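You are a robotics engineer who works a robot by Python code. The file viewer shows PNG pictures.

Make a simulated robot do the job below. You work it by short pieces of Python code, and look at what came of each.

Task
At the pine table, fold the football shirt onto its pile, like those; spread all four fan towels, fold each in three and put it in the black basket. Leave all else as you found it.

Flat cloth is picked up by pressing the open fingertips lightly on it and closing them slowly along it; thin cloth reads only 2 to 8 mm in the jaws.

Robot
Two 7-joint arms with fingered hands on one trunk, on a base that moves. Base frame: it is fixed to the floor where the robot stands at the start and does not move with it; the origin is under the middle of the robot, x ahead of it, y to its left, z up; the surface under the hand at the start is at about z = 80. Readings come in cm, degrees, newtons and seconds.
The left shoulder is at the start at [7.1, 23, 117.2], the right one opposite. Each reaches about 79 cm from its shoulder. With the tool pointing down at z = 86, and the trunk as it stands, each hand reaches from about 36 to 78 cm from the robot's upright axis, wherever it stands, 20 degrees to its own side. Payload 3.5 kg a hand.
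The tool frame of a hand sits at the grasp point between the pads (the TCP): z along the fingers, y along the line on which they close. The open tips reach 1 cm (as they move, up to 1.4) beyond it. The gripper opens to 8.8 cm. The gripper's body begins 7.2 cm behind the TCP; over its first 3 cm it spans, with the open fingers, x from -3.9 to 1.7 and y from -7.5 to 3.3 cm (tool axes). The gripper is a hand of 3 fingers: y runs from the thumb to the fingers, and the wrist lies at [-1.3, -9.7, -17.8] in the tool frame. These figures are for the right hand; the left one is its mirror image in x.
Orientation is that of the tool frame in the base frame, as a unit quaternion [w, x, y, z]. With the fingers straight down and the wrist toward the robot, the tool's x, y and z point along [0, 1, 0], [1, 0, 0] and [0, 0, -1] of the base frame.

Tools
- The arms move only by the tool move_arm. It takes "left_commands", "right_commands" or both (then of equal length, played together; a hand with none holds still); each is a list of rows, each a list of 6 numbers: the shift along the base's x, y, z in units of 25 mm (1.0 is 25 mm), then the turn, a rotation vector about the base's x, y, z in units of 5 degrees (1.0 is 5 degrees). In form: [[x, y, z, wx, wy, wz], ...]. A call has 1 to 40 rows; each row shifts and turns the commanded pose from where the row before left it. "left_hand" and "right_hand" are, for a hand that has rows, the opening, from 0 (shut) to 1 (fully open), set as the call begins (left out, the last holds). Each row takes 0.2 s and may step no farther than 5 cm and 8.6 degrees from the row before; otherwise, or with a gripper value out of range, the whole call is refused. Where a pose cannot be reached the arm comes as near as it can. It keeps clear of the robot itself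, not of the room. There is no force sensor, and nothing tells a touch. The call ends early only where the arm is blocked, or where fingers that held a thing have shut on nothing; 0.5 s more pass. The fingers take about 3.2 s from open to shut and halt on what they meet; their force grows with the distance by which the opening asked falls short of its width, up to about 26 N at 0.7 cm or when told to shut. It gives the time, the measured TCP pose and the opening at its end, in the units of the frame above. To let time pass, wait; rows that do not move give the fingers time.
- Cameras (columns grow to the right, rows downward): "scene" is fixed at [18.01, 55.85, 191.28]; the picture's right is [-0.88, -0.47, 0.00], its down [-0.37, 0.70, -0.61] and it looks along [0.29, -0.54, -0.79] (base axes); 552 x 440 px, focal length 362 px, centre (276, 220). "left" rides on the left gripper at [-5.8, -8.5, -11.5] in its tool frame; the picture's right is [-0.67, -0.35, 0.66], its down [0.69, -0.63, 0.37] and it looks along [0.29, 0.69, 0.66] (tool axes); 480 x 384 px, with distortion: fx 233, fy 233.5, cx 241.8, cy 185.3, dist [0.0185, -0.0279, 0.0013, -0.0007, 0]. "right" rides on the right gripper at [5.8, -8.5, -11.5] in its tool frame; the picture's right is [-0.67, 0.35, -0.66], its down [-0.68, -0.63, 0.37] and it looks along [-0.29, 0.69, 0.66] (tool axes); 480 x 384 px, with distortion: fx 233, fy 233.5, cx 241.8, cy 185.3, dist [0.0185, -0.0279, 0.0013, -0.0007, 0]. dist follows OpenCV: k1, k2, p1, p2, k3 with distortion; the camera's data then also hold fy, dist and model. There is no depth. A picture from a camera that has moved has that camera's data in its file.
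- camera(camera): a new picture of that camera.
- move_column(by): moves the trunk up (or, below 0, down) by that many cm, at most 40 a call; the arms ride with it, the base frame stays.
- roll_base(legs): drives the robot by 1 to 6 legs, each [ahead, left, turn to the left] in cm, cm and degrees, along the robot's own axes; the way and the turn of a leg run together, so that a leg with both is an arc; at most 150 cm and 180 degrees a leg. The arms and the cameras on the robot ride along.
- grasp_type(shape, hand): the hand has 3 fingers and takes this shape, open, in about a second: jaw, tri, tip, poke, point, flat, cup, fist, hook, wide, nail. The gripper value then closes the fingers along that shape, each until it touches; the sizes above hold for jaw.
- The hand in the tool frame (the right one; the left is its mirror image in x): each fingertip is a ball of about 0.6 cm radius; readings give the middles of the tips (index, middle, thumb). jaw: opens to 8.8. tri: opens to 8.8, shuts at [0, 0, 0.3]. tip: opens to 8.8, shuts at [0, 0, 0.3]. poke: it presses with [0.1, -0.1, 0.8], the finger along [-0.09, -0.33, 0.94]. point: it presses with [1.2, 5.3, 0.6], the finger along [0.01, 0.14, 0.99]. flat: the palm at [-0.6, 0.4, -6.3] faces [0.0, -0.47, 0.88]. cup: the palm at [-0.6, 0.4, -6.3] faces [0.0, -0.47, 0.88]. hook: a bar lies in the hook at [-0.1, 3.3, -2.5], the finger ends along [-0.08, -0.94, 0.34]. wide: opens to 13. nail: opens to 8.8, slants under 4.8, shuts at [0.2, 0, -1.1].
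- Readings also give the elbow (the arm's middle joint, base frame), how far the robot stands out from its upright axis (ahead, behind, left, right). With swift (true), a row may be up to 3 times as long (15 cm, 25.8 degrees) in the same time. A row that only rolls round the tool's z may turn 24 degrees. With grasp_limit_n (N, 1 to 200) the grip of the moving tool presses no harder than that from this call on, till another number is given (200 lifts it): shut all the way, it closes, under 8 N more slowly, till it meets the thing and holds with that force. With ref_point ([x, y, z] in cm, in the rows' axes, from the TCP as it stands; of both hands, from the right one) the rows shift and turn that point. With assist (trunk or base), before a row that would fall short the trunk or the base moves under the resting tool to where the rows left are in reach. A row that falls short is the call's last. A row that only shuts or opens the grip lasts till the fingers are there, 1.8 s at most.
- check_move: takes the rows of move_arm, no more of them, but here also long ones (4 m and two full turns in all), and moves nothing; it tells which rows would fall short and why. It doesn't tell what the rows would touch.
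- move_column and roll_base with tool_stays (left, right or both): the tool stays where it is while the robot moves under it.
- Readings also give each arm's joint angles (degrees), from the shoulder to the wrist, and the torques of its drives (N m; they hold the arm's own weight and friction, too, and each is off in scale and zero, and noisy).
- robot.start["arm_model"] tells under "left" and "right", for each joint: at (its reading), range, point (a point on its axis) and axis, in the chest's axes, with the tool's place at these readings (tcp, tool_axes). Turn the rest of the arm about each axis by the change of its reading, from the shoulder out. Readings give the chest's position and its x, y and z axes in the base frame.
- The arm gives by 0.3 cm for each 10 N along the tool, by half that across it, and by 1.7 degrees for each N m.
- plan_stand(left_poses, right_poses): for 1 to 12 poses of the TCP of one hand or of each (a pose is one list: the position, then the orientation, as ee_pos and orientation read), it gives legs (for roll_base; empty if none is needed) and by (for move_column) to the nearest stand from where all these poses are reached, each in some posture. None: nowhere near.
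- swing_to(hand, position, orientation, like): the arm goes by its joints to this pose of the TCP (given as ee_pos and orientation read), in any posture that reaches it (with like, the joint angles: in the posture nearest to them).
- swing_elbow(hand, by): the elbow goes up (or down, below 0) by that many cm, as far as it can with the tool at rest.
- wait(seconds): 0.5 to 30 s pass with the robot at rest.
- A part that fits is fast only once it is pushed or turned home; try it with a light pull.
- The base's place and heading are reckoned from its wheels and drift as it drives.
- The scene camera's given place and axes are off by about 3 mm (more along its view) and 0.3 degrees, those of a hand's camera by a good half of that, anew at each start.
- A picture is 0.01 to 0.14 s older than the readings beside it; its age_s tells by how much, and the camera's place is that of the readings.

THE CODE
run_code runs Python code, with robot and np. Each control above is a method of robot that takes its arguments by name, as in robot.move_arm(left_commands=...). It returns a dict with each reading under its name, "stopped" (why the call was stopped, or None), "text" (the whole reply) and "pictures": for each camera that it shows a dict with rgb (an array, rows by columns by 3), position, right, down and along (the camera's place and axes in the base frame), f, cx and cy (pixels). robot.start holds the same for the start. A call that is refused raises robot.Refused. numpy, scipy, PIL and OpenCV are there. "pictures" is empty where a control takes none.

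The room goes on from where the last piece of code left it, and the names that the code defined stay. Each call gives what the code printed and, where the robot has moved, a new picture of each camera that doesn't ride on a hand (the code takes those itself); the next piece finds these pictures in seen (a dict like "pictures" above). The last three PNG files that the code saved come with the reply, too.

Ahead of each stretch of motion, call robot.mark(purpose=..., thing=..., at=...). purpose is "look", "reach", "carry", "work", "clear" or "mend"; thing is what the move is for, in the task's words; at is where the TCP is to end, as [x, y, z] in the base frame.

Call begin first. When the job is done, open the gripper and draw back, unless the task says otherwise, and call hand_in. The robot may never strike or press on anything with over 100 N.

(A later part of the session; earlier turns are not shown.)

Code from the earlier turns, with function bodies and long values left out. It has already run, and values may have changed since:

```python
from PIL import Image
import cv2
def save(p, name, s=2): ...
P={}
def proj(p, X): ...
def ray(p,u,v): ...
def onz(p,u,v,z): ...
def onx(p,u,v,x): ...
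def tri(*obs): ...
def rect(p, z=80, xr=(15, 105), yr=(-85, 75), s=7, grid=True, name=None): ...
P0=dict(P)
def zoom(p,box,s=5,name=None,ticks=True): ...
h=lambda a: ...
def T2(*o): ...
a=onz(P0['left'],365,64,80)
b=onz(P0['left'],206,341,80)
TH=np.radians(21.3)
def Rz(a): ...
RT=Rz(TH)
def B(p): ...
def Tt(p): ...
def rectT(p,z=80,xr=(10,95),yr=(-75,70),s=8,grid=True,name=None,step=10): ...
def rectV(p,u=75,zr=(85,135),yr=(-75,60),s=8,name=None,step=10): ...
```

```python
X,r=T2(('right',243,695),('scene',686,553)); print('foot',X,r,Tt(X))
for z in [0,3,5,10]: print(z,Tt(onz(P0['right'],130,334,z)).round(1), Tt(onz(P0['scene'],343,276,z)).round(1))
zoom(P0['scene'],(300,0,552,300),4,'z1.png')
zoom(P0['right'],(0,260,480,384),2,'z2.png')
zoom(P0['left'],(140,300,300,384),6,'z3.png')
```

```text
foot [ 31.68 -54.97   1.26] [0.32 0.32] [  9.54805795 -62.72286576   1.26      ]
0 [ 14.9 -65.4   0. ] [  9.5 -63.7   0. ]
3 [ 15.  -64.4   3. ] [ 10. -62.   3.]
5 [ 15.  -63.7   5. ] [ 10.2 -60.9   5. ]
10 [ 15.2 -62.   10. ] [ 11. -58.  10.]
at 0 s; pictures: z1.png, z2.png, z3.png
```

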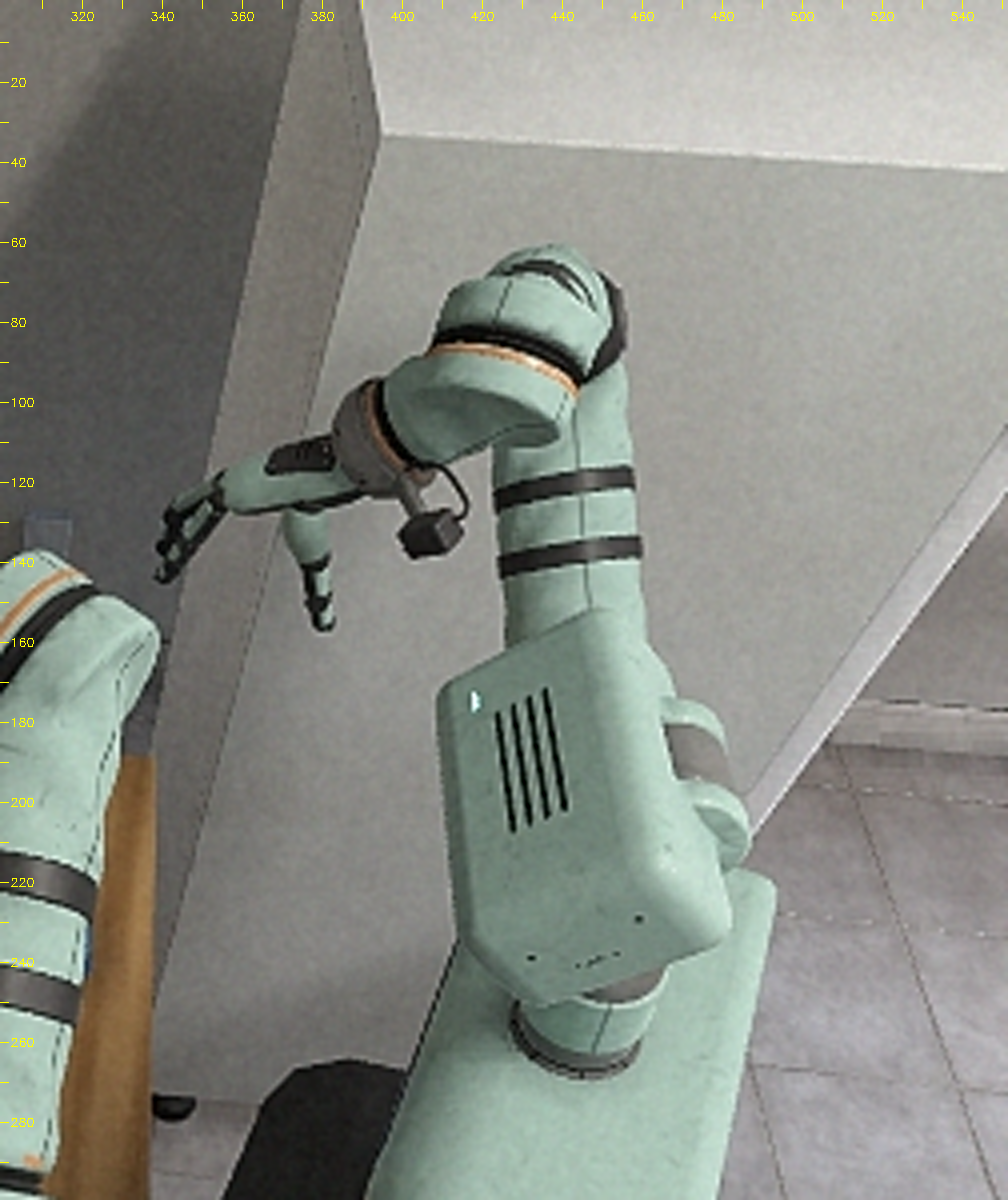

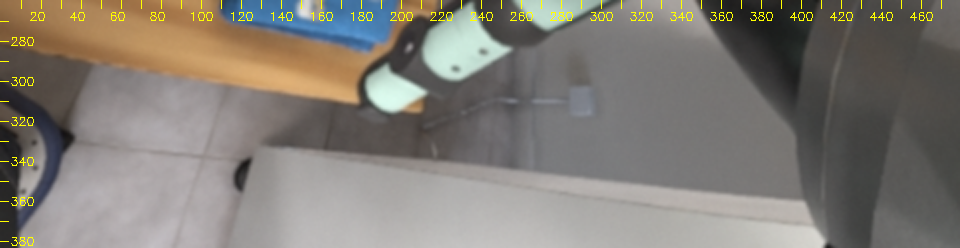

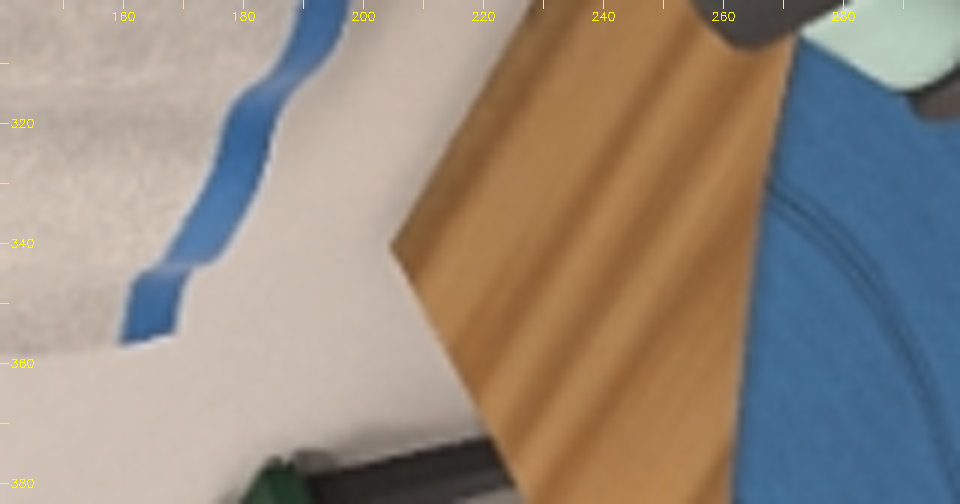

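```python
from scipy.spatial.transform import Rotation as Ro, Slerp
TH=np.radians(21.45); RT=Rz(TH)
def onv(p,u,v,vv):
    d=Tt(ray(p,u,v)); o=Tt(p['position']); return o+d*(vv-o[1])/d[1]
def onu(p,u,v,uu):
    d=Tt(ray(p,u,v)); o=Tt(p['position']); return o+d*(uu-o[0])/d[0]
print('fridge top',onv(P0['scene'],394.5,33,-62))
print('rail end',onu(P0['scene'],203,67,75.5),onu(P0['right'],348,111,75.5))
X,r=tri((P0['scene'],203,67),(P0['right'],348,111)); print(Tt(X),r)
X,r=tri((P0['scene'],172,66),(P0['right'],342,91)); print('bracket at wall',Tt(X),r)
R0=np.array([[0,1,0],[1,0,0],[0,0,-1.]]).T
def q2R(q): return Ro.from_quat([q[1],q[2],q[3],q[0]]).as_matrix()
def R2q(R):
    q=Ro.from_matrix(R).as_quat(); return [q[3],q[0],q[1],q[2]]
def rot(ax,deg): 
    ax={'x':[1,0,0],'y':[0,1,0],'z':[0,0,1]}.get(ax,ax) if isinstance(ax,str) else ax
    ax=np.array(ax,float); return Ro.from_rotvec(ax/np.linalg.norm(ax)*np.radians(deg)).as_matrix()
def pose7(p,R): return [float(x) for x in list(B(p))+R2q(RT@R)]
r=robot.plan_stand(left_poses=[pose7([29,1.5,80.8],rot('z',-90)@R0),pose7([58,38,80.8],rot('z',-90)@R0),pose7([58,10,82],rot('z',-90)@R0)],right_poses=[pose7([58,-6,80.8],rot('z',90)@R0),pose7([58,22,82],rot('z',90)@R0),pose7([29,31,80.8],rot('z',90)@R0)])
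print(r)
r=robot.check_move(right_commands=[[8,0,-20,0,0,18]])
print(r)
```

```text
fridge top [ 15.69213969 -62.         142.61469792]
rail end [ 75.5        -68.85244915 124.7960356 ] [ 75.5        -65.70624808 126.06016418]
[ 74.3475242  -64.97869917 126.66      ] [0.35 0.35]
bracket at wall [ 85.41212483 -65.9953175  125.89      ] [0.22 0.22]
{'stopped': None, 'text': 'legs: [[0.0, 15.0, 0.0], [0.0, 0.0, 15.0]]\nby: -10.0', 'legs': [[0.0, 15.0, 0.0], [0.0, 0.0, 15.0]], 'by': -10.0, 'pictures': {}}
{'stopped': None, 'text': 'right hand would fall short: row 1 (row 1: joint 7 at its end (1 is at the shoulder); short by 21.7 cm and 37.0 degrees; another posture of the arm reaches the last pose; with assist the robot looks for a place from which the rows are in reach)\nright fingertips at the last pose, as now bent (base frame): [[50.6, -9.3, 81.3], [52.0, -9.2, 81.2], [51.1, -19.2, 81.5]]', 'right hand would fall short': 'row 1 (row 1: joint 7 at its end (1 is at the shoulder); short by 21.7 cm and 37.0 degrees; another posture of the arm reaches the last pose; with assist the robot looks for a place from which the rows are in reach)', 'right fingertips at the last pose, as now bent (base frame)': [[50.6, -9.3, 81.3], [52.0, -9.2, 81.2], [51.1, -19.2, 81.5]], 'pictures': {}}
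at 0 s; pictures: scene
```

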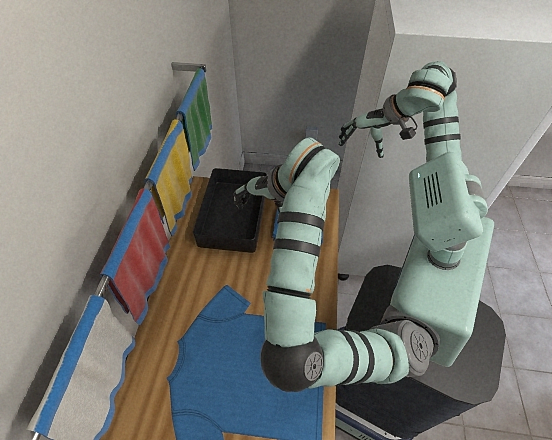

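```python
from scipy.optimize import least_squares
AM=robot.start['arm_model']
def rodr(a,t):
    K=np.array([[0,-a[2],a[1]],[a[2],0,-a[0]],[-a[1],a[0],0]]); return np.eye(3)+np.sin(t)*K+(1-np.cos(t))*K@K
ARM={h_:dict(at=np.array(AM[h_]['at']),rng=np.array(AM[h_]['range']),pt=np.array(AM[h_]['point']),ax=np.array([np.array(a)/np.linalg.norm(a) for a in AM[h_]['axis']]),tcp=np.array(AM[h_]['tcp']),R=np.array(AM[h_]['tool_axes']).T) for h_ in ['left','right']}
def fk(hand,q,full=False):
    A=ARM[hand]; R=np.eye(3); t=np.zeros(3); pts=[];axs=[]
    for i in range(7):
        pts.append(R@A['pt'][i]+t); axs.append(R@A['ax'][i])
        Ri=rodr(A['ax'][i],np.radians(q[i]-A['at'][i]))
        t=R@(A['pt'][i]-Ri@A['pt'][i])+t; R=R@Ri
    p=R@A['tcp']+t; Rt=R@A['R']
    return (p,Rt,np.array(pts),np.array(axs)) if full else (p,Rt)
S=robot.start
def chest(S): return np.array(S['chest position']), np.array(S['chest axes']).T
cp,cR=chest(S)
for h_ in ARM:
    p,Rt,pts,axs=fk(h_,ARM[h_]['at'],True); print(h_,cp+cR@p, (pts@cR.T+cp).round(1))
    print(np.linalg.norm(pts[3]-pts[1]),np.linalg.norm(pts[5]-pts[3]))
    p,Rt,pts,axs=fk(h_,np.zeros(7),True); print('zero',p.round(1),Rt.round(2),pts.round(1),axs.round(2))
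```

```text
left [ 41.514555  15.6      133.403439] [[  5.2  17.3 114.2]
 [  7.1  23.  117.2]
 [ 11.6  28.8 122.6]
 [ 23.   40.  136.5]
 [ 26.9  33.6 142.5]
 [ 31.8  16.9 151.2]
 [ 35.1  16.9 146.8]]
30.25082808783918 28.733786732695016
zero [  1.   22.8 -78.7] [[-0.   0.8 -0.6]
 [ 1.  -0.  -0. ]
 [-0.  -0.6 -0.8]] [[  3.7  17.3   0.1]
 [  3.7  24.    0.1]
 [  3.7  24.   -8.9]
 [  6.7  24.  -30. ]
 [  3.8  24.  -39.2]
 [  3.9  24.  -58.6]
 [  3.9  24.  -64.1]] [[ 0.   -0.96 -0.3 ]
 [ 1.    0.    0.  ]
 [-0.    0.    1.  ]
 [ 0.   -1.    0.  ]
 [-0.    0.    1.  ]
 [-0.   -0.87  0.5 ]
 [-0.    0.    1.  ]]
right [ 30.884983 -14.22     131.607686] [[  5.2 -17.3 114.2]
 [  7.  -23.  117.3]
 [ 10.8 -29.2 122.7]
 [ 20.5 -41.5 137.1]
 [ 21.6 -33.8 142.7]
 [ 21.2 -15.5 149.4]
 [ 24.5 -15.5 145. ]]
30.249472722677332 28.73777305220431
zero [  0.9 -22.8 -78.6] [[-0.   0.8 -0.6]
 [ 1.   0.  -0. ]
 [ 0.  -0.6 -0.8]] [[  3.7 -17.3   0.1]
 [  3.7 -24.    0.1]
 [  3.7 -24.   -8.9]
 [  6.7 -24.  -30. ]
 [  3.8 -24.  -39.2]
 [  3.8 -24.  -58.6]
 [  3.9 -24.  -64.1]] [[-0.   -0.96  0.3 ]
 [-1.   -0.   -0.  ]
 [ 0.   -0.   -1.  ]
 [ 0.   -1.   -0.  ]
 [ 0.    0.   -1.  ]
 [ 0.   -0.87 -0.5 ]
 [ 0.    0.   -1.  ]]
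at 0 s; pictures: none, as the robot has not moved
```

```python
def jac(hand,q):
    p,R,pts,axs=fk(hand,q,True)
    J=np.vstack([np.cross(axs,p-pts).T,axs.T*20])*np.pi/180
    return p,R,pts,J
def rv(R): return Ro.from_matrix(R).as_rotvec()
def ik(hand,pc,Rc,q0,iters=60,null=0.0,qref=None):
    A=ARM[hand]; q=np.array(q0,float); lo,hi=A['rng'].T
    for it in range(iters):
        p,R,pts,J=jac(hand,q)
        e=np.r_[pc-p,rv(Rc@R.T)*20]
        if np.linalg.norm(e)<0.02 and (null==0 or it>8): break
        n=np.linalg.norm(e)
        if n>8: e=e*8/n
        free=np.ones(7,bool)
        for _ in range(3):
            Jf=J*free; Jp=Jf.T@np.linalg.inv(Jf@Jf.T+1e-4*np.eye(6))
            dq=Jp@e
            if null and it<=8:
                mid=(lo+hi)/2; s=(q-mid)/((hi-lo)/2)
                dq+= (np.eye(7)-Jp@Jf)@(-null*s**3*free)
            bad=((q+dq>hi)&(dq>0)&(q>hi-1e-3))|((q+dq<lo)&(dq<0)&(q<lo+1e-3))
            if not bad.any(): break
            free&=~bad
        m=np.abs(dq).max()
        if m>20: dq*=20/m
        q=np.clip(q+dq*free,lo,hi)
    p,R,pts,J=jac(hand,q)
    return q,np.linalg.norm(np.r_[pc-p,rv(Rc@R.T)*20]),pts
def stand(u,v,head=0,cz=114.62,cx=1.49,pitch=8.29):
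    # chest pose in table axes
    Rh=rot('z',head); return np.array([u,v,0])+Rh@np.array([cx,0,cz]), Rh@rot('y',pitch)
rng_=np.random.default_rng(0)
def allik(hand,p,R,st,n=40):
    cp,cR=st; pc=cR.T@(np.array(p,float)-cp); Rc=cR.T@R; lo,hi=ARM[hand]['rng'].T; out=[]
    for i in range(n):
        q0=lo+(hi-lo)*rng_.uniform(.15,.85,7)
        q,e,pts=ik(hand,pc,Rc,q0,60,null=10)
        if e<0.1: out.append((np.minimum(q-lo,hi-q).min(),q,pts[3]@cR.T+cp))
    return out
def best(hand,p,R,st,n=30):
    o=allik(hand,p,R,st,n); res=[]
    for sg in (1,-1):
        c=[x for x in o if np.sign(x[1][5])==sg]
        if c:
            m=max(c,key=lambda x:x[0]); res.append(f"m{m[0]:.0f} q{m[1].round().astype(int).tolist()} el{m[2].round().astype(int).tolist()}")
        else: res.append('none')
    return res
st=stand(-6,16)
import time;t0=time.time()
for hand,p,R,nm in [('right',[58,-6,81],R0,'sleeve def'),('right',[58,-6,81],rot('z',90)@R0,'sleeve y90'),('right',[58,-6,81],rot('z',55)@R0,'sleeve y55'),('right',[58,22,83],rot('x',-50)@rot('z',90)@R0,'sleeve end'),('right',[29,1.5,81],R0,'hem def'),('right',[29,1.5,81],rot('z',90)@R0,'hem 90'),('right',[29,14,83],rot('x',-50)@rot('z',90)@R0,'hem end'),
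  ('left',[29,1.5,81],R0,'hem def'),('left',[29,1.5,81],rot('z',-90)@R0,'hem -90'),('left',[29,14,83],rot('x',-25)@rot('z',-90)@R0,'hem end'),('left',[29,14,83],rot('x',-50)@R0,'hem end def'),('left',[58,-6,81],R0,'sleeve def'),('left',[58,-6,81],rot('z',-90)@R0,'sleeve -90'),('left',[58,22,83],rot('x',-25)@rot('z',-90)@R0,'sleeve end')]:
    print(hand,nm,*best(hand,p,R,st),sep='\n   ')
print(time.time()-t0)
```

```text
right
   sleeve def
   m19 q[100, 44, -128, 75, -127, 27, -99] el[30, -17, 118]
   m64 q[55, 41, -45, 75, 56, -71, 62] el[24, -22, 100]
right
   sleeve y90
   none
   none
right
   sleeve y55
   m50 q[73, 46, -75, 52, -77, 51, 116] el[27, -22, 108]
   m50 q[61, 39, -42, 52, 106, -67, -29] el[26, -20, 103]
right
   sleeve end
   none
   none
right
   hem def
   m0 q[68, 57, -96, 140, 164, 104, -103] el[23, -27, 108]
   m7 q[-8, -14, -16, 137, 14, -104, 32] el[-6, 0, 85]
right
   hem 90
   m23 q[25, 50, -32, 121, -129, 85, 115] el[11, -29, 95]
   m23 q[31, 57, -40, 121, 99, -74, -17] el[13, -31, 99]
right
   hem end
   m15 q[79, 19, -80, 97, -149, 120, 144] el[30, -7, 106]
   m42 q[85, 19, -86, 97, 113, -111, 43] el[31, -7, 108]
left
   hem def
   m11 q[105, -3, -105, 94, -153, 94, -77] el[28, 25, 115]
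   m11 q[38, -12, -60, 93, 31, -131, 114] el[14, 29, 89]
left
   hem -90
   m17 q[61, 14, -67, 95, -142, 70, 155] el[26, 39, 97]
   m42 q[84, 19, -91, 95, 79, -42, 22] el[31, 38, 108]
left
   hem end
   m30 q[31, 34, -43, 114, -118, 59, 123] el[14, 54, 91]
   m31 q[23, 23, -32, 113, 93, -75, -24] el[10, 50, 87]
left
   hem end def
   m15 q[73, 44, -107, 129, 143, 69, -37] el[27, 53, 106]
   m17 q[-2, 9, -31, 127, 33, -66, 68] el[-4, 43, 84]
left
   sleeve def
   none
   none
left
   sleeve -90
   none
   none
left
   sleeve end
   none
   none
4.8720409870147705
at 0 s; pictures: none, as the robot has not moved
```

```python
for z in (3,15,25):
    print(z,[onz(P0['right'],u,v,z).round(0) for u,v in [(35,328),(30,335),(0,300),(15,310),(10,372)]])
for z in (15,25,35):
    print(z,[onz(P0['scene'],u,v,z).round(0) for u,v in [(336,410),(395,439),(336,425),(340,328)]])
for z in (50,60,70):
    print(z,[onz(P0['scene'],u,v,z).round(0) for u,v in [(346,328),(365,277),(385,265),(504,335),(491,399),(476,403)]])
for u0 in (0,3):
  st=stand(u0,16)
  print('=== u',u0)
  for hand,p,R,nm in [('right',[58,-6,81],rot('z',60)@R0,'sleeve y60'),('right',[58,22,83],rot('x',-35)@rot('z',60)@R0,'sleeve end'),
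  ('left',[29,1.5,81],rot('z',-90)@R0,'hem -90'),('left',[29,14,83],rot('x',-20)@rot('z',-90)@R0,'hem end'),('left',[67,21,81],R0,'neck'),('left',[67,21,81],rot('y',-20)@R0,'neck tilt'),('left',[28,21,83],R0,'neck end'),('left',[28,21,83],rot('z',-45)@R0,'neck end -45'),('left',[67,21,81],rot('y',-15)@rot('z',-45)@R0,'neck -45')]:
    print(hand,nm,best(hand,p,R,st)[1])
```

```text
3 [array([ 22., -18.,   3.]), array([ 19., -19.,   3.]), array([23., -1.,  3.]), array([23., -8.,  3.]), array([  5., -22.,   3.])]
15 [array([ 22., -17.,  15.]), array([ 19., -18.,  15.]), array([23., -1., 15.]), array([23., -8., 15.]), array([  7., -21.,  15.])]
25 [array([ 22., -17.,  25.]), array([ 19., -17.,  25.]), array([23., -2., 25.]), array([23., -8., 25.]), array([  8., -20.,  25.])]
15 [array([ 9., 16., 15.]), array([-17.,  15.,  15.]), array([ 7., 22., 15.]), array([ 21., -19.,  15.])]
25 [array([10., 19., 25.]), array([-15.,  17.,  25.]), array([ 8., 24., 25.]), array([ 21., -15.,  25.])]
35 [array([10., 21., 35.]), array([-13.,  20.,  35.]), array([ 8., 26., 35.]), array([ 21., -10.,  35.])]
50 [array([19., -5., 50.]), array([ 20., -31.,  50.]), array([ 14., -41.,  50.]), array([-38., -32.,  50.]), array([-37.,  -5.,  50.]), array([-32.,  -1.,  50.])]
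60 [array([19., -1., 60.]), array([ 20., -25.,  60.]), array([ 14., -34.,  60.]), array([-34., -26.,  60.]), array([-33.,  -1.,  60.]), array([-29.,   3.,  60.])]
70 [array([19.,  3., 70.]), array([ 19., -19.,  70.]), array([ 14., -27.,  70.]), array([-30., -19.,  70.]), array([-29.,   4.,  70.]), array([-25.,   7.,  70.])]
=== u 0
right sleeve y60 m65 q[48, 43, -31, 73, 99, -76, -21] el[27, -24, 99]
right sleeve end m19 q[90, -4, -74, 28, 89, -82, 12] el[34, 5, 109]
left hem -90 m38 q[74, 17, -85, 106, 68, -57, 34] el[35, 39, 103]
left hem end m19 q[14, 19, -32, 125, 83, -88, -14] el[11, 48, 85]
left neck m45 q[82, 22, -82, 51, 67, -59, 80] el[37, 40, 108]
left neck tilt m49 q[80, 26, -91, 67, 34, -60, 114] el[36, 43, 107]
left neck end m6 q[-19, -14, -46, 138, -9, -105, 46] el[-6, 31, 87]
left neck end -45 m2 q[-16, -19, -27, 142, 35, -117, 1] el[-3, 29, 87]
left neck -45 m51 q[69, 28, -63, 59, 66, -37, 10] el[34, 46, 103]
=== u 3
right sleeve y60 m61 q[41, 43, -25, 83, 96, -80, -16] el[27, -25, 97]
right sleeve end m28 q[92, 5, -85, 48, 95, -82, 25] el[39, 2, 110]
left hem -90 m34 q[103, 11, -110, 110, 45, -32, 73] el[40, 32, 116]
left hem end m15 q[0, 1, -24, 129, 83, -110, -16] el[6, 39, 84]
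left neck m50 q[83, 27, -87, 64, 65, -63, 91] el[40, 43, 109]
left neck tilt m46 q[58, 23, -58, 76, 20, -72, 93] el[34, 45, 98]
left neck end m3 q[-38, -20, -52, 141, -21, -87, 30] el[-9, 26, 93]
left neck end -45 none
left neck -45 m59 q[76, 36, -83, 71, 57, -30, 34] el[38, 48, 107]
at 0 s; pictures: none, as the robot has not moved
```

```python
OFF=np.zeros(3)   # drift correction (told base frame = RT@table + OFF)
def B(p): return RT@np.asarray(p,float)+OFF
def Tt(p): return RT.T@(np.asarray(p,float)-OFF)
def onv(p,u,v,vv):
    d=RT.T@ray(p,u,v); o=Tt(p['position']); return o+d*(vv-o[1])/d[1]
def onu(p,u,v,uu):
    d=RT.T@ray(p,u,v); o=Tt(p['position']); return o+d*(uu-o[0])/d[0]
def onzT(p,u,v,z=80):
    d=RT.T@ray(p,u,v); o=Tt(p['position']); return o+d*(z-o[2])/d[2]
LAST=dict(robot.start)
CMD={}
def sync(r,hands=('left','right')):
    for h_ in hands: CMD[h_]=(np.array(r[h_+'_ee_pos'],float),q2R(r[h_+'_orientation']))
def cur(h_): 
    p,R=CMD[h_]; return Tt(p),RT.T@R
def tips(h_,r=None):
    r=r or LAST; R=q2R(r[h_+'_orientation']); return np.array([Tt(np.array(r[h_+'_ee_pos'])+R@np.array(t)) for t in r[h_+'_fingertips']])
def show(r):
    global LAST
    LAST=r
    print('t',r['time_s'],'stopped',r['stopped'],'base',r['robot x, y, heading'])
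    for h_ in ('left','right'):
        print(' ',h_,Tt(r[h_+'_ee_pos']).round(2),'open',r[h_+'_opening'],'q',np.round(r[h_+'_joint angles']).astype(int).tolist(),'el',Tt(r[h_+'_elbow']).round(0))
    known=('time_s','left_','right_','trunk travel','robot x','stands out','chest','pictures')
    for l in r['text'].split('\n'):
        if not l.startswith(known): print('  >',l)
def leg_to(u,v,head):
    x,y,a=LAST['robot x, y, heading']; t=B([u,v,0])[:2]-np.array([x,y])
    th=np.radians(head+np.degrees(TH)-a); d=Rz(-np.radians(a))[:2,:2]@t
    if abs(th)>1e-3:
        V=np.array([[np.sin(th),-(1-np.cos(th))],[1-np.cos(th),np.sin(th)]])/th; d=np.linalg.solve(V,d)
    return [float(d[0]),float(d[1]),float(np.degrees(th))]
def mark(purpose,thing,p): robot.mark(purpose=purpose,thing=thing,at=[round(float(x),1) for x in B(p)])
def pics(cs=('left','right'),s=2):
    for c in cs:
        P[c]=robot.camera(camera=c)['pictures'][c]; save(P[c],c+'.png',s)
sync(LAST)
mark('reach','football shirt',[58,-6,81])
lg=leg_to(0,16,0); print(lg)
r=robot.roll_base(legs=[lg]); show(r); sync(r)
pics()
```

```text
[-3.0641655080308188, 15.825791427027452, 21.45]
t 2.1 stopped None base [-5.82, 15.1, 20.9]
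  left [ 41.88  31.34 133.15] open 8.75 q [137, 71, -69, 99, 147, -127, 107] el [ 23.  56. 136.]
  right [ 30.89   1.62 131.43] open 8.78 q [141, 75, -61, 116, -117, 136, -152] el [ 20. -26. 137.]
at 2 s; pictures: scene, left.png, right.png
```

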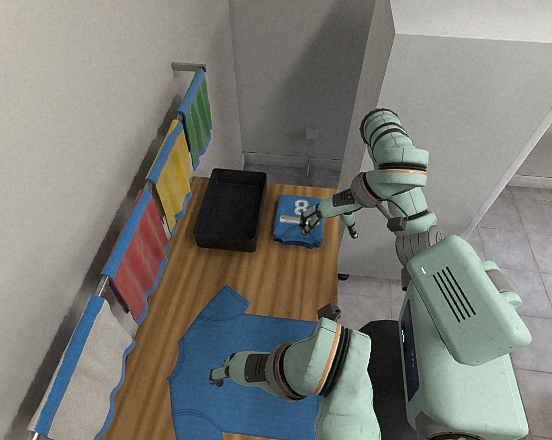

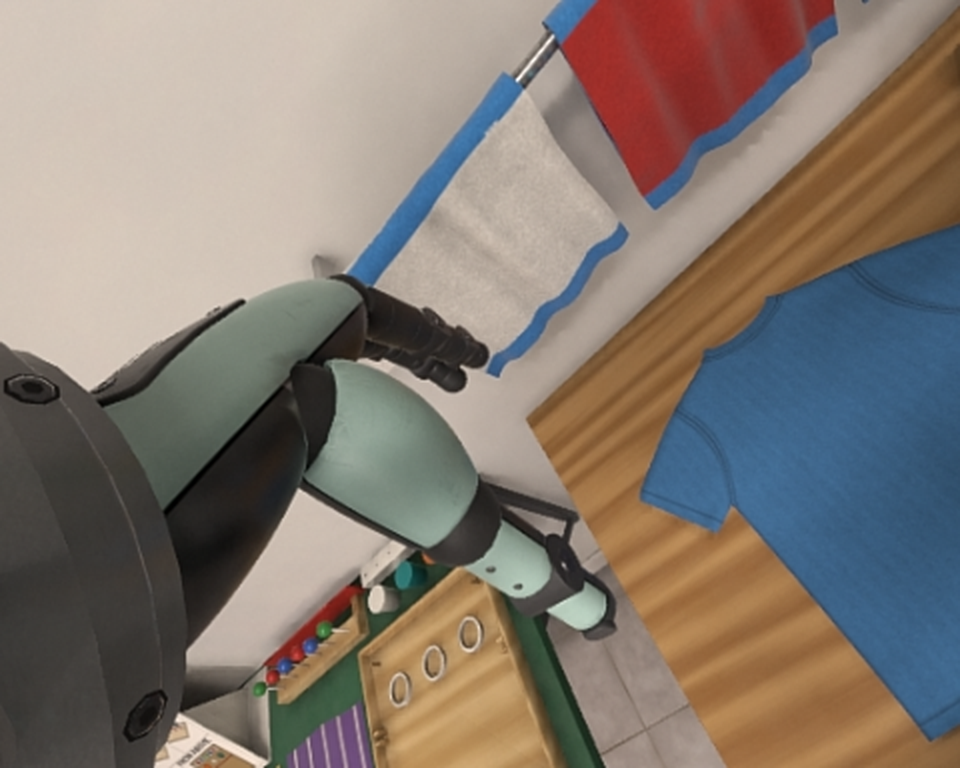

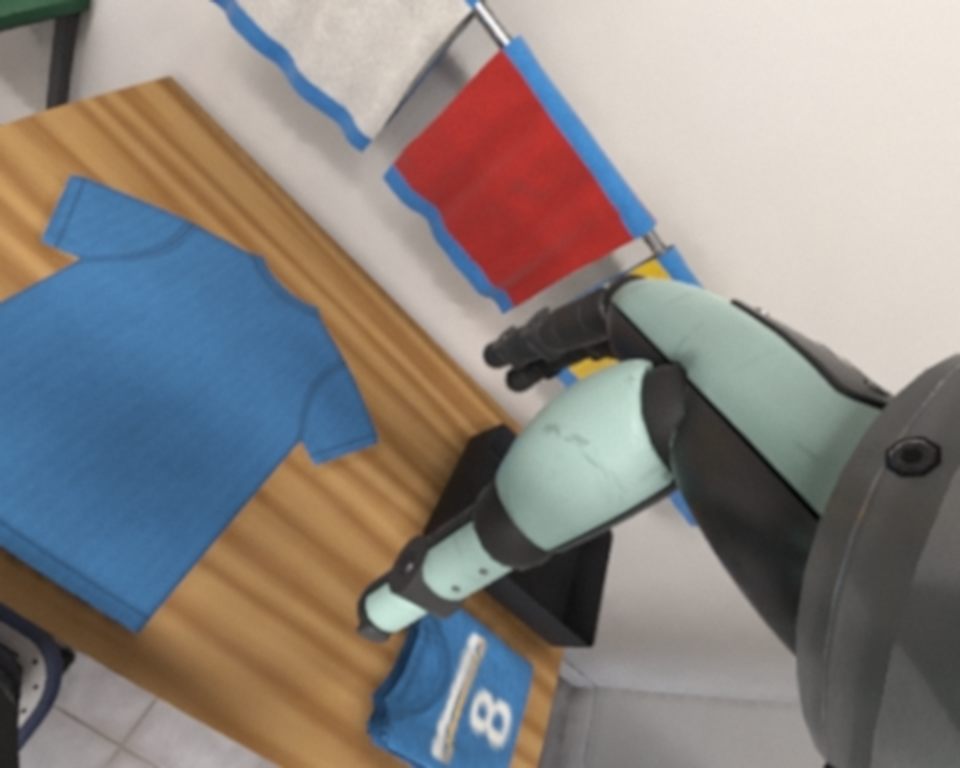

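```python
def rectT(p,z=80,xr=(10,95),yr=(-75,70),s=8,grid=True,name=None,step=10):
    ys=np.arange(yr[1],yr[0],-1/s); xs=np.arange(xr[1],xr[0],-1/s)
    Y,X=np.meshgrid(ys,xs); W=np.stack([X,Y,np.full_like(X,z)],-1)@RT.T+(0 if 'dist' not in p else p.get('off',OFF))
    uv=proj(p,W).astype(np.float32)
    im=np.ascontiguousarray(cv2.remap(p['rgb'],uv[...,0],uv[...,1],cv2.INTER_CUBIC))
    if grid:
        ov=im.copy()
        X_=range(int(np.ceil(xr[0]/step))*step,int(xr[1])+1,step); Y_=range(int(np.ceil(yr[0]/step))*step,int(yr[1])+1,step)
        for x in X_:
            r=int(round((xr[1]-x)*s)); cv2.line(ov,(0,r),(im.shape[1],r),(255,255,255),1)
        for y in Y_:
            c=int(round((yr[1]-y)*s)); cv2.line(ov,(c,0),(c,im.shape[0]),(255,255,255),1)
        im=cv2.addWeighted(ov,0.3,im,0.7,0)
        for x in X_:
            r=int(round((xr[1]-x)*s)); cv2.putText(im,str(x),(2,r-2),0,0.45,(255,255,0),1)
        for y in Y_:
            c=int(round((yr[1]-y)*s)); cv2.putText(im,str(y),(c+2,12),0,0.45,(255,255,0),1)
    if name: Image.fromarray(im).save(name)
    return im
P['scene']=seen['scene']; P1=dict(P)
rectT(P['left'],xr=(15,90),yr=(-20,60),s=10,name='a.png',step=5)
rectT(P['right'],xr=(15,90),yr=(-62,55),s=10,name='b.png',step=5)
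rectT(P['scene'],xr=(15,90),yr=(-62,45),s=10,name='c.png',step=5)
```

```text
at 2 s; pictures: a.png, b.png, c.png
```

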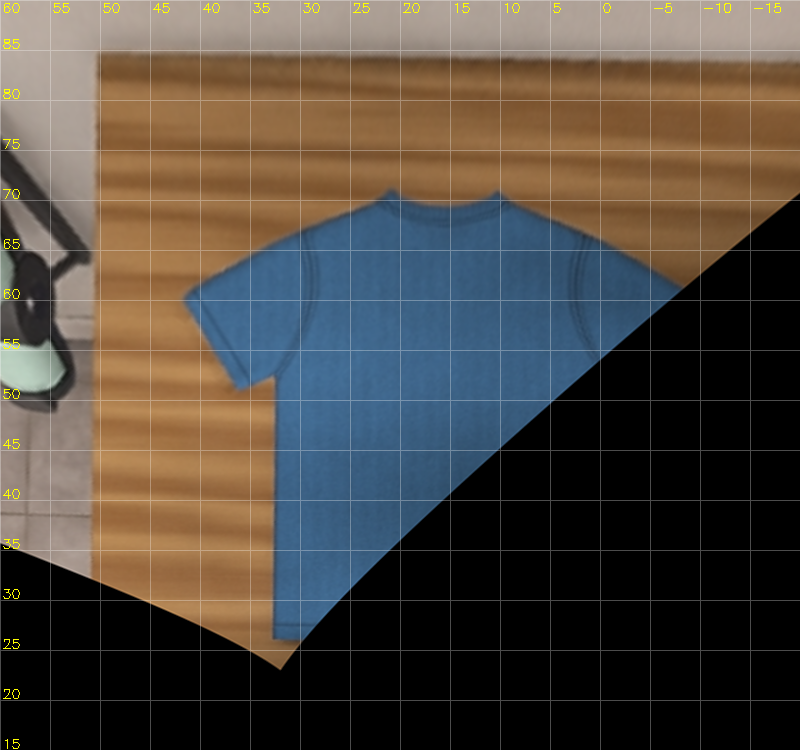

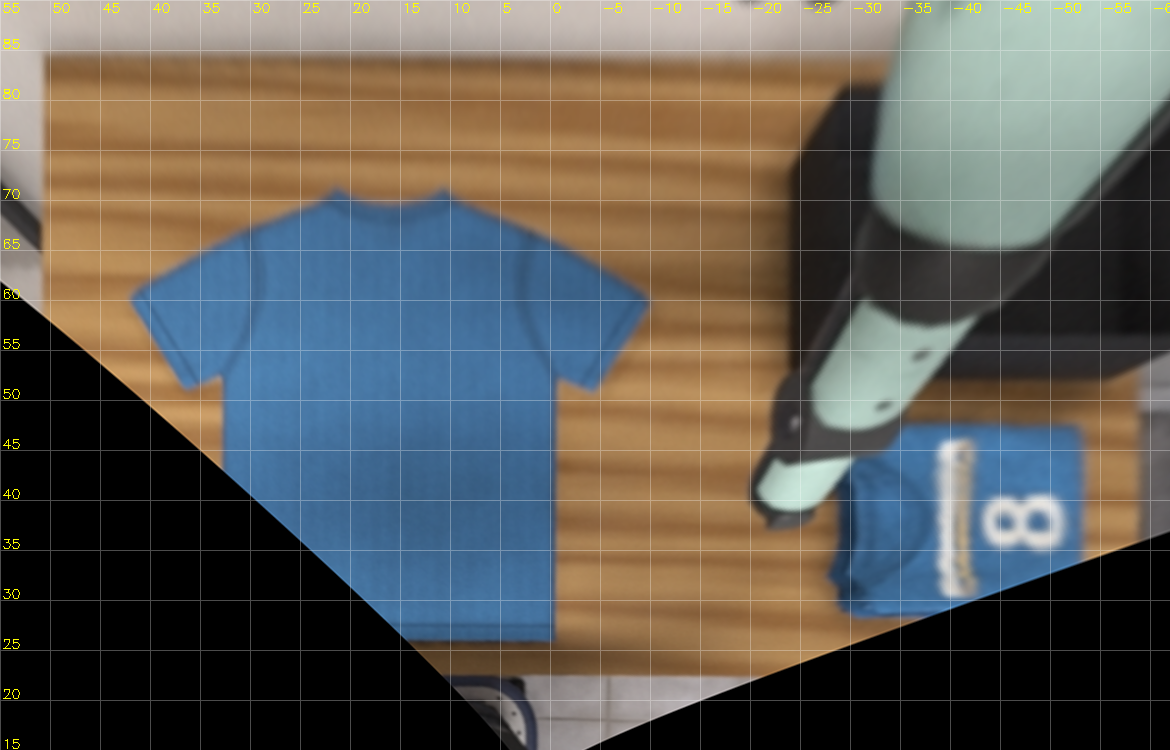

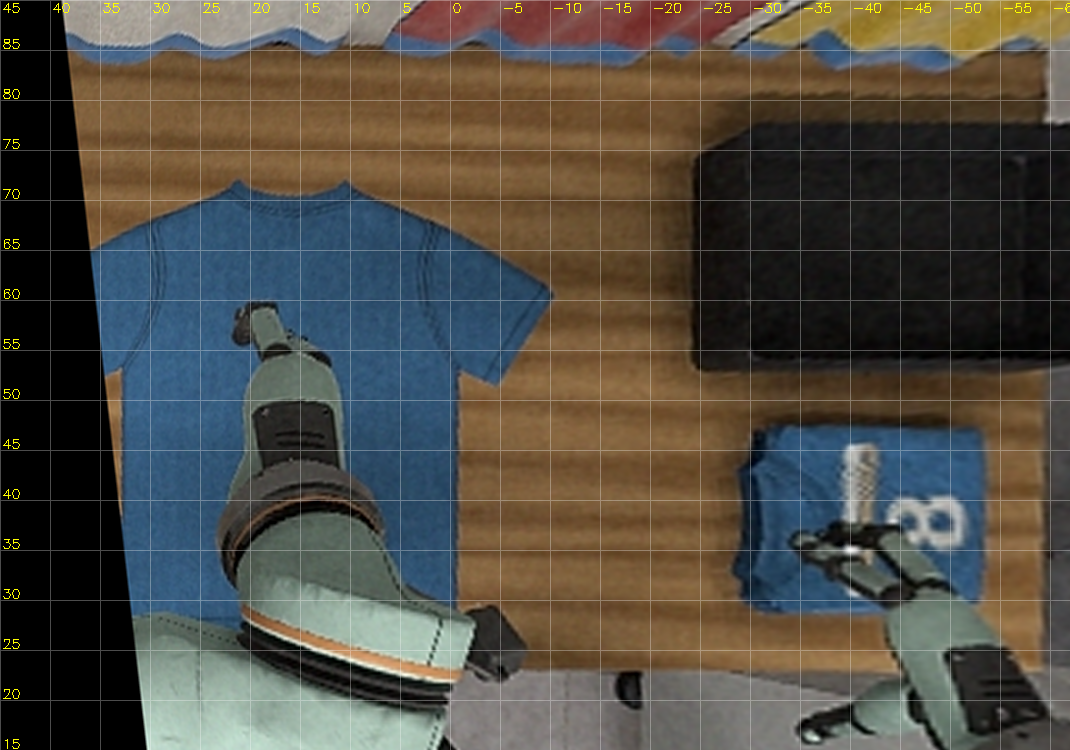

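```python
zoom(P1['scene'],(262,182,337,257),12,'a.png')
zoom(P1['right'],(175,295,285,384),9,'b.png')
ims=[]
for z in (82,83,84):
    ims.append(np.hstack([rectT(p,z=z,xr=(24,52),yr=(-56,-22),s=11,step=5) for p in (P0['right'],P1['right'],P1['scene'])]))
Image.fromarray(np.vstack(ims)).save('c.png')
```

```text
at 2 s; pictures: a.png, b.png, c.png
```

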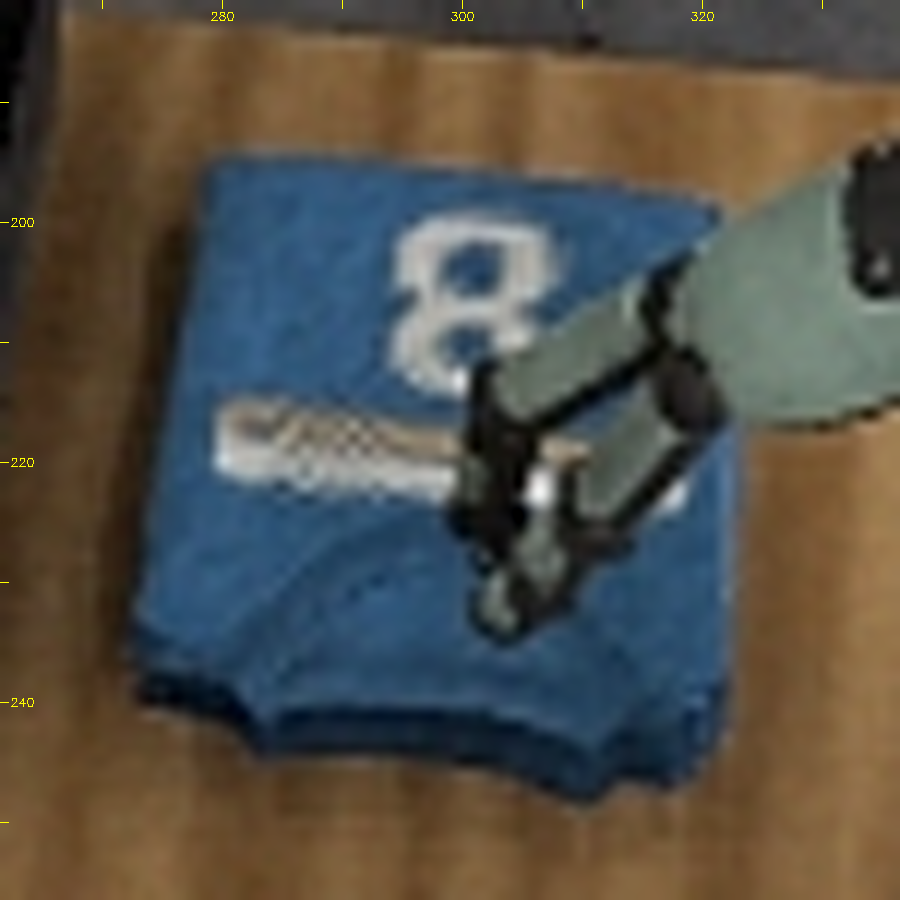

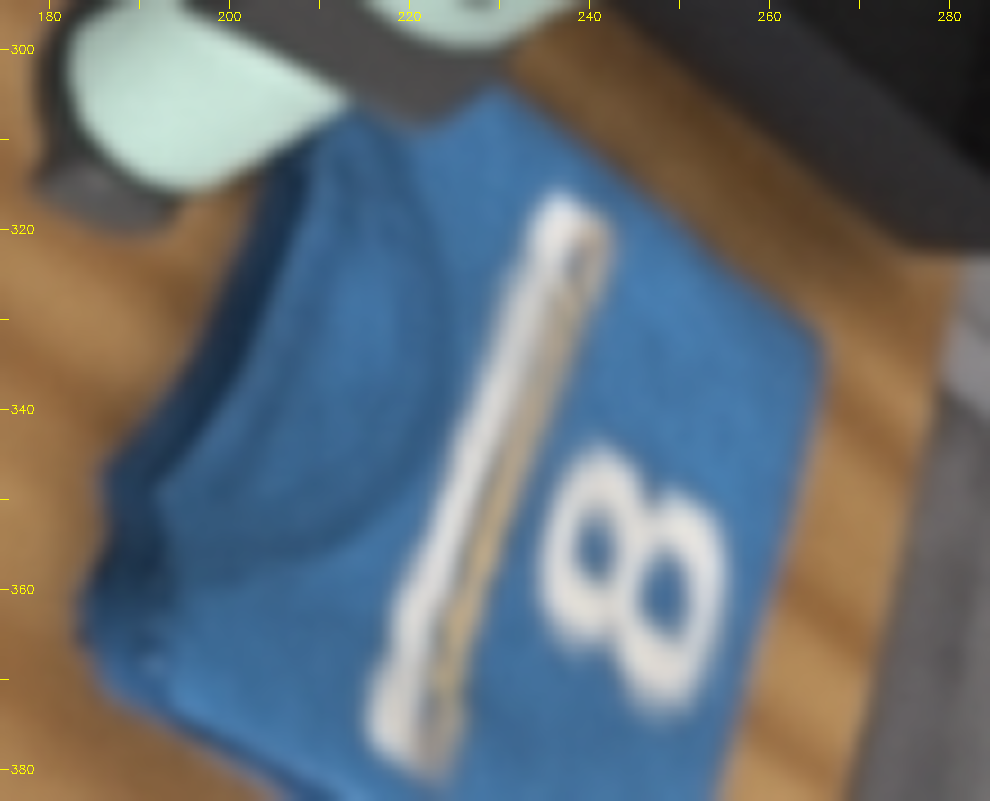

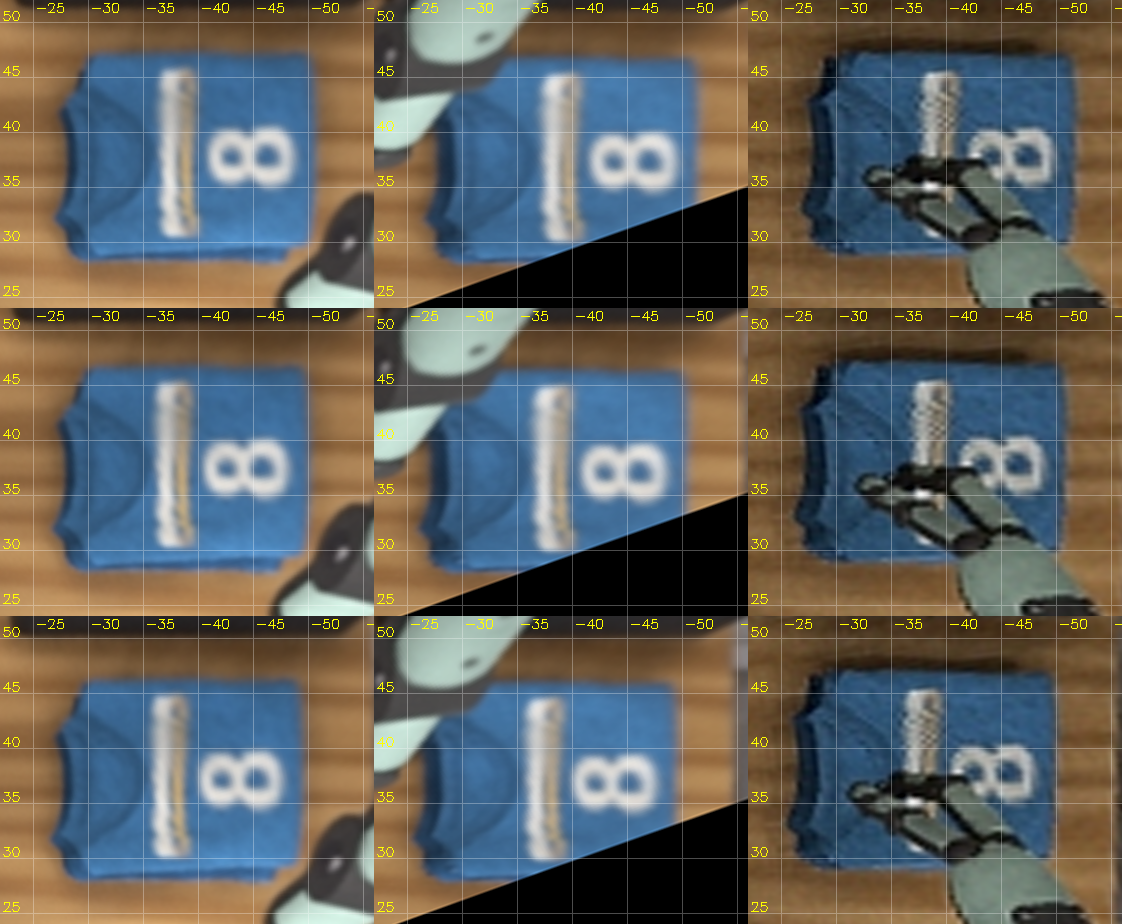

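```python
from scipy.interpolate import PchipInterpolator
def ori(yaw=0,lean=0,pitch=0):
    # yaw about z, then lean: top of the hand toward +v, pitch: top of the hand toward +u
    return rot('y',pitch)@rot('x',-lean)@rot('z',yaw)@R0
def spl(wps,ts,n=None):
    # wps: list of (p,R); ts: row numbers of the waypoints (first 0) -> poses for rows 1..ts[-1]
    ps=np.array([w[0] for w in wps],float); ts=np.array(ts,float)
    f=PchipInterpolator(ts,ps) if len(wps)>2 else (lambda t: ps[0]+(ps[1]-ps[0])*(t-ts[0])/(ts[1]-ts[0]))
    sl=Slerp(ts,Ro.from_matrix([w[1] for w in wps]))
    return [(np.array(f(t)),sl(t).as_matrix()) for t in np.arange(1,ts[-1]+1)]
def torows(start,poses):
    p0,Ra=start; rows=[]
    for p,R in poses:
        p=B(p); R=RT@R
        rows.append([float(x) for x in np.r_[(p-p0)/2.5,np.degrees(rv(R@Ra.T))/5]]); p0,Ra=p,R
    return rows
def mkargs(L,Rr):
    kw={}
    if L is not None and Rr is not None:
        n=max(len(L),len(Rr)); L=list(L)+[L[-1]]*(n-len(L)); Rr=list(Rr)+[Rr[-1]]*(n-len(Rr))
    if L is not None: kw['left_commands']=torows(CMD['left'],L)
    if Rr is not None: kw['right_commands']=torows(CMD['right'],Rr)
    return kw
def steps(kw):
    return {k:(round(max(np.linalg.norm(r[:3])*2.5 for r in v),1),round(max(np.linalg.norm(r[3:])*5 for r in v),1),len(v)) for k,v in kw.items() if k.endswith('commands')}
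def check(L=None,Rr=None):
    kw=mkargs(L,Rr); r=robot.check_move(**kw); print(steps(kw),'\n'.join(l for l in r['text'].split('\n') if 'fingertips at' not in l)); return r
def move(L=None,Rr=None,lh=None,rh=None,quiet=False,**extra):
    global LAST
    kw=mkargs(L,Rr)
    if lh is not None: kw['left_hand']=float(lh)
    if rh is not None: kw['right_hand']=float(rh)
    r=robot.move_arm(**kw,**extra)
    if quiet and not r['stopped']: LAST=r
    else: show(r)
    for h_,X in (('left',L),('right',Rr)):
        if X is not None:
            CMD[h_]=(B(X[-1][0]),RT@X[-1][1])
            e=np.linalg.norm(CMD[h_][0]-np.array(r[h_+'_ee_pos'])); ea=np.degrees(np.linalg.norm(rv(CMD[h_][1]@q2R(r[h_+'_orientation']).T)))
            if e>0.6 or ea>2.5: print('  ! off',h_,round(e,2),round(ea,1))
            if r['stopped']: sync(r,[h_])
    return r
def stnow():
    cp,cR=chest(LAST); return Tt(cp),RT.T@cR
def sim(hand,poses,q,st=None,every=4,null=0,verbose=True):
    cp,cR=st or stnow(); lo,hi=ARM[hand]['rng'].T; out=[]
    for i,(p,R) in enumerate(poses):
        q,e,pts=ik(hand,cR.T@(np.array(p,float)-cp),cR.T@R,q,60,null=null)
        W=pts@cR.T+cp; m=np.minimum(q-lo,hi-q); out.append((q,e,W,m.min()))
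        if verbose and (i%every==0 or i==len(poses)-1): print(f'  {hand} {i} p{np.round(p,1).tolist()} e{e:.1f} m{m.min():.0f}(j{m.argmin()+1}) q{q.round().astype(int).tolist()} el{W[3].round().astype(int).tolist()} wr{W[5].round().astype(int).tolist()}')
    return out
st=stnow(); print(st[0])
for yaw in (-15,-30,-45):
    print('yaw',yaw)
    for p,ln in (([30.5,1,81.2],0),([30.5,14,83],40)):
        o=[x for x in allik('left',p,ori(yaw,ln),st,40) if x[1][5]<0]
        o.sort(key=lambda x:x[2][2])
        for x in o[::max(1,len(o)//4)]: print('  ',ln,round(x[0]),x[1].round().astype(int),x[2].round())
for yaw in (-15,-30,-45):
    check(L=[(np.array([30.5,1,90]),ori(yaw)),(np.array([30.5,1,81.2]),ori(yaw)),(np.array([30.5,7,86]),ori(yaw,20)),(np.array([30.5,14,83]),ori(yaw,40))])
```

```text
[  1.44961905  16.15911831 114.62      ]
yaw -15
   0 6 [  18  -17  -59  102   10 -117   81] [11. 28. 87.]
   0 9 [  23  -14  -61  102   17 -121   88] [13. 29. 87.]
   0 0 [   7  -23  -56  101   -3 -108   66] [ 6. 26. 87.]
   0 14 [  34   -9  -65  102   31 -127  103] [18. 31. 88.]
   0 24 [  68    1  -84  103   63 -124  138] [31. 32. 98.]
   40 10 [ -7  11 -36 134  30 -67  53] [-0. 44. 85.]
   40 11 [-15  -1 -31 133  35 -71  37] [-4. 38. 85.]
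   40 11 [-18  -6 -29 133  37 -73  31] [-5. 36. 86.]
   40 9 [ 33  43 -73 135   8 -65 119] [20. 57. 93.]
   40 1 [  88   34 -125  135    4  -87 -171] [ 37.  46. 111.]
yaw -30
   0 9 [  17  -14  -56  106   15 -109   62] [11. 30. 86.]
   0 13 [  24  -10  -59  106   22 -113   71] [14. 31. 86.]
   0 14 [  27   -9  -60  106   26 -114   76] [16. 32. 87.]
   0 0 [   4  -23  -52  105    2 -101   44] [ 5. 26. 87.]
   0 25 [  52    2  -74  107   47 -115  104] [27. 35. 93.]
   40 13 [-10   8 -30 131  46 -62  23] [-2. 43. 85.]
   40 13 [-14   0 -26 131  50 -68  15] [-4. 39. 85.]
   40 12 [  7  31 -46 132  27 -49  57] [ 8. 54. 87.]
   40 11 [ 24  44 -63 133   8 -46  91] [16. 58. 92.]
yaw -45
   0 10 [  18  -13  -52  107   24 -105   45] [11. 31. 86.]
   0 8 [  14  -15  -51  107   21 -104   40] [10. 30. 86.]
   0 19 [  30   -4  -58  108   34 -107   61] [18. 34. 87.]
   0 26 [  44    3  -66  108   43 -105   76] [24. 36. 90.]
   0 34 [ 80  11 -92 109  54 -86 107] [ 35.  35. 105.]
   40 16 [ -8   9 -26 128  63 -62   2] [-0. 44. 85.]
   40 15 [  8  33 -43 129  44 -39  28] [ 8. 55. 88.]
   40 15 [ 11  36 -47 129  38 -36  36] [10. 56. 89.]
   40 15 [ 18  42 -55 129  24 -32  52] [13. 58. 91.]
   40 0 [  97   29 -140  129  -23  -83 -172] [ 38.  43. 115.]
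{'left_commands': (np.float64(54.0), np.float64(20.0), 4)} every row is in reach
{'left_commands': (np.float64(54.0), np.float64(29.3), 4)} every row is in reach
{'left_commands': (np.float64(54.0), np.float64(44.3), 4)} every row is in reach
at 2 s; pictures: scene
```

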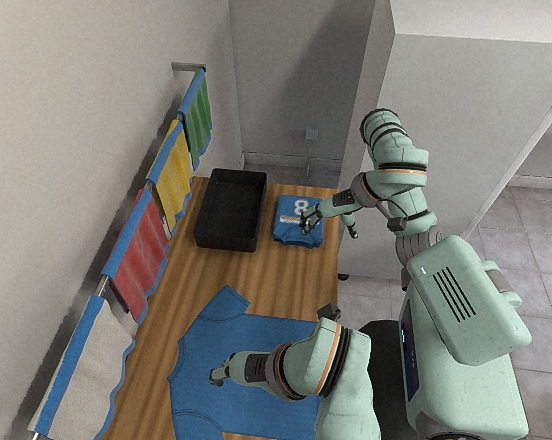

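```python
def iksol(hand,p,R,like,st=None):
    cp,cR=st or stnow(); q,e,pts=ik(hand,cR.T@(np.array(p,float)-cp),cR.T@R,like,100); return q,e,pts@cR.T+cp
def swingsim(hand,q1,n=8):
    cp,cR=stnow(); q0=np.array(LAST[hand+'_joint angles'])
    for t in np.linspace(0,1,n+1):
        p,R,pts,_=fk(hand,q0+(q1-q0)*t,True); print('  ',(cp+cR@p).round(),'wr',(cp+cR@pts[5]).round(),'el',(cp+cR@pts[3]).round())
q1,e,W=iksol('right',[59.5,-5.6,95],ori(60),[62,50,-50,72,90,-60,0]); print(q1.round(),e,W[3])
swingsim('right',q1)
path=spl([(np.array([59.5,-5.6,95]),ori(60)),(np.array([59.5,-5.6,81.2]),ori(60))],[0,4])+spl([(np.array([60.7,-3.8,81.2]),ori(60)),(np.array([60.7,7,90]),ori(60,15)),(np.array([60.7,19,83]),ori(60,35))],[0,6,12])
o=sim('right',path,q1)
```

```text
[ 68.  56. -46.  77. 117. -78. -11.] 0.00128337022479734 [ 29.78120979 -26.52372289 109.60054315]
   [ 31.   2. 132.] wr [ 21.   0. 149.] el [ 20. -26. 137.]
   [ 30.   8. 130.] wr [ 27.  -0. 149.] el [ 23. -25. 135.]
   [ 29.  15. 134.] wr [ 33.  -1. 147.] el [ 25. -25. 133.]
   [ 33.  17. 143.] wr [ 38.  -2. 143.] el [ 28. -25. 130.]
   [ 45.  14. 148.] wr [ 44.  -4. 139.] el [ 29. -25. 126.]
   [ 61.   7. 143.] wr [ 48.  -6. 134.] el [ 30. -26. 122.]
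   [ 71.  -1. 127.] wr [ 52.  -9. 128.] el [ 31. -26. 118.]
   [ 69.  -5. 108.] wr [ 55. -12. 121.] el [ 31. -26. 114.]
   [59. -6. 95.] wr [ 56. -15. 113.] el [ 30. -27. 110.]
  right 0 p[59.5, -5.6, 91.6] e0.0 m50(j5) q[64, 54, -46, 76, 114, -74, -14] el[30, -26, 108] wr[56, -15, 109]
  right 4 p[60.7, -2.1, 83.8] e0.0 m59(j5) q[63, 44, -50, 68, 105, -68, -18] el[31, -22, 104] wr[57, -10, 102]
  right 8 p[60.7, 5.1, 89.7] e0.0 m62(j2) q[76, 39, -58, 72, 99, -77, 4] el[35, -18, 109] wr[57, 0, 109]
  right 12 p[60.7, 12.8, 88.4] e0.0 m45(j2) q[85, 22, -67, 58, 93, -84, 13] el[37, -8, 110] wr[57, 12, 108]
  right 15 p[60.7, 19.0, 83.0] e0.2 m13(j4) q[91, -7, -72, 15, 90, -78, -2] el[33, 7, 109] wr[57, 22, 103]
at 2 s; pictures: none, as the robot has not moved
```

```python
for p,y in (([46,-8,100],50),([42,-8,102],40)):
    q1,e,W=iksol('right',p,ori(y),[55,60,-45,105,95,-70,0]); print(q1.round(),e,W[3])
    swingsim('right',q1)
```

```text
[ 53.  82. -36. 118. 113. -70.  16.] 0.006439834450007842 [ 19.34393406 -35.11402025 114.26201476]
   [ 31.   2. 132.] wr [ 21.   0. 149.] el [ 20. -26. 137.]
   [ 29.   7. 129.] wr [ 26.  -1. 147.] el [ 22. -27. 134.]
   [ 27.  12. 130.] wr [ 30.  -3. 144.] el [ 23. -28. 131.]
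   [ 28.  14. 137.] wr [ 34.  -5. 140.] el [ 24. -29. 128.]
   [ 36.  13. 142.] wr [ 37.  -7. 136.] el [ 24. -30. 125.]
   [ 48.   7. 139.] wr [ 39.  -9. 132.] el [ 24. -32. 122.]
   [ 57.   0. 127.] wr [ 40. -12. 127.] el [ 23. -33. 119.]
   [ 55.  -5. 112.] wr [ 41. -14. 122.] el [ 21. -34. 116.]
   [ 46.  -8. 100.] wr [ 41. -16. 118.] el [ 19. -35. 114.]
[ 52.  91. -33. 130. 108. -67.  34.] 0.0016203867659916693 [ 15.97255256 -36.29238042 117.71969588]
   [ 31.   2. 132.] wr [ 21.   0. 149.] el [ 20. -26. 137.]
   [ 29.   6. 128.] wr [ 25.  -1. 147.] el [ 22. -27. 134.]
   [ 26.  11. 129.] wr [ 29.  -3. 143.] el [ 23. -29. 131.]
   [ 27.  14. 135.] wr [ 32.  -6. 140.] el [ 23. -30. 128.]
   [ 33.  12. 139.] wr [ 34.  -8. 136.] el [ 22. -32. 125.]
   [ 44.   8. 138.] wr [ 35. -10. 132.] el [ 21. -33. 123.]
   [ 51.   1. 127.] wr [ 36. -12. 127.] el [ 20. -34. 120.]
   [ 51.  -4. 113.] wr [ 36. -14. 124.] el [ 18. -35. 119.]
   [ 42.  -8. 102.] wr [ 35. -15. 120.] el [ 16. -36. 118.]
at 2 s; pictures: none, as the robot has not moved
```

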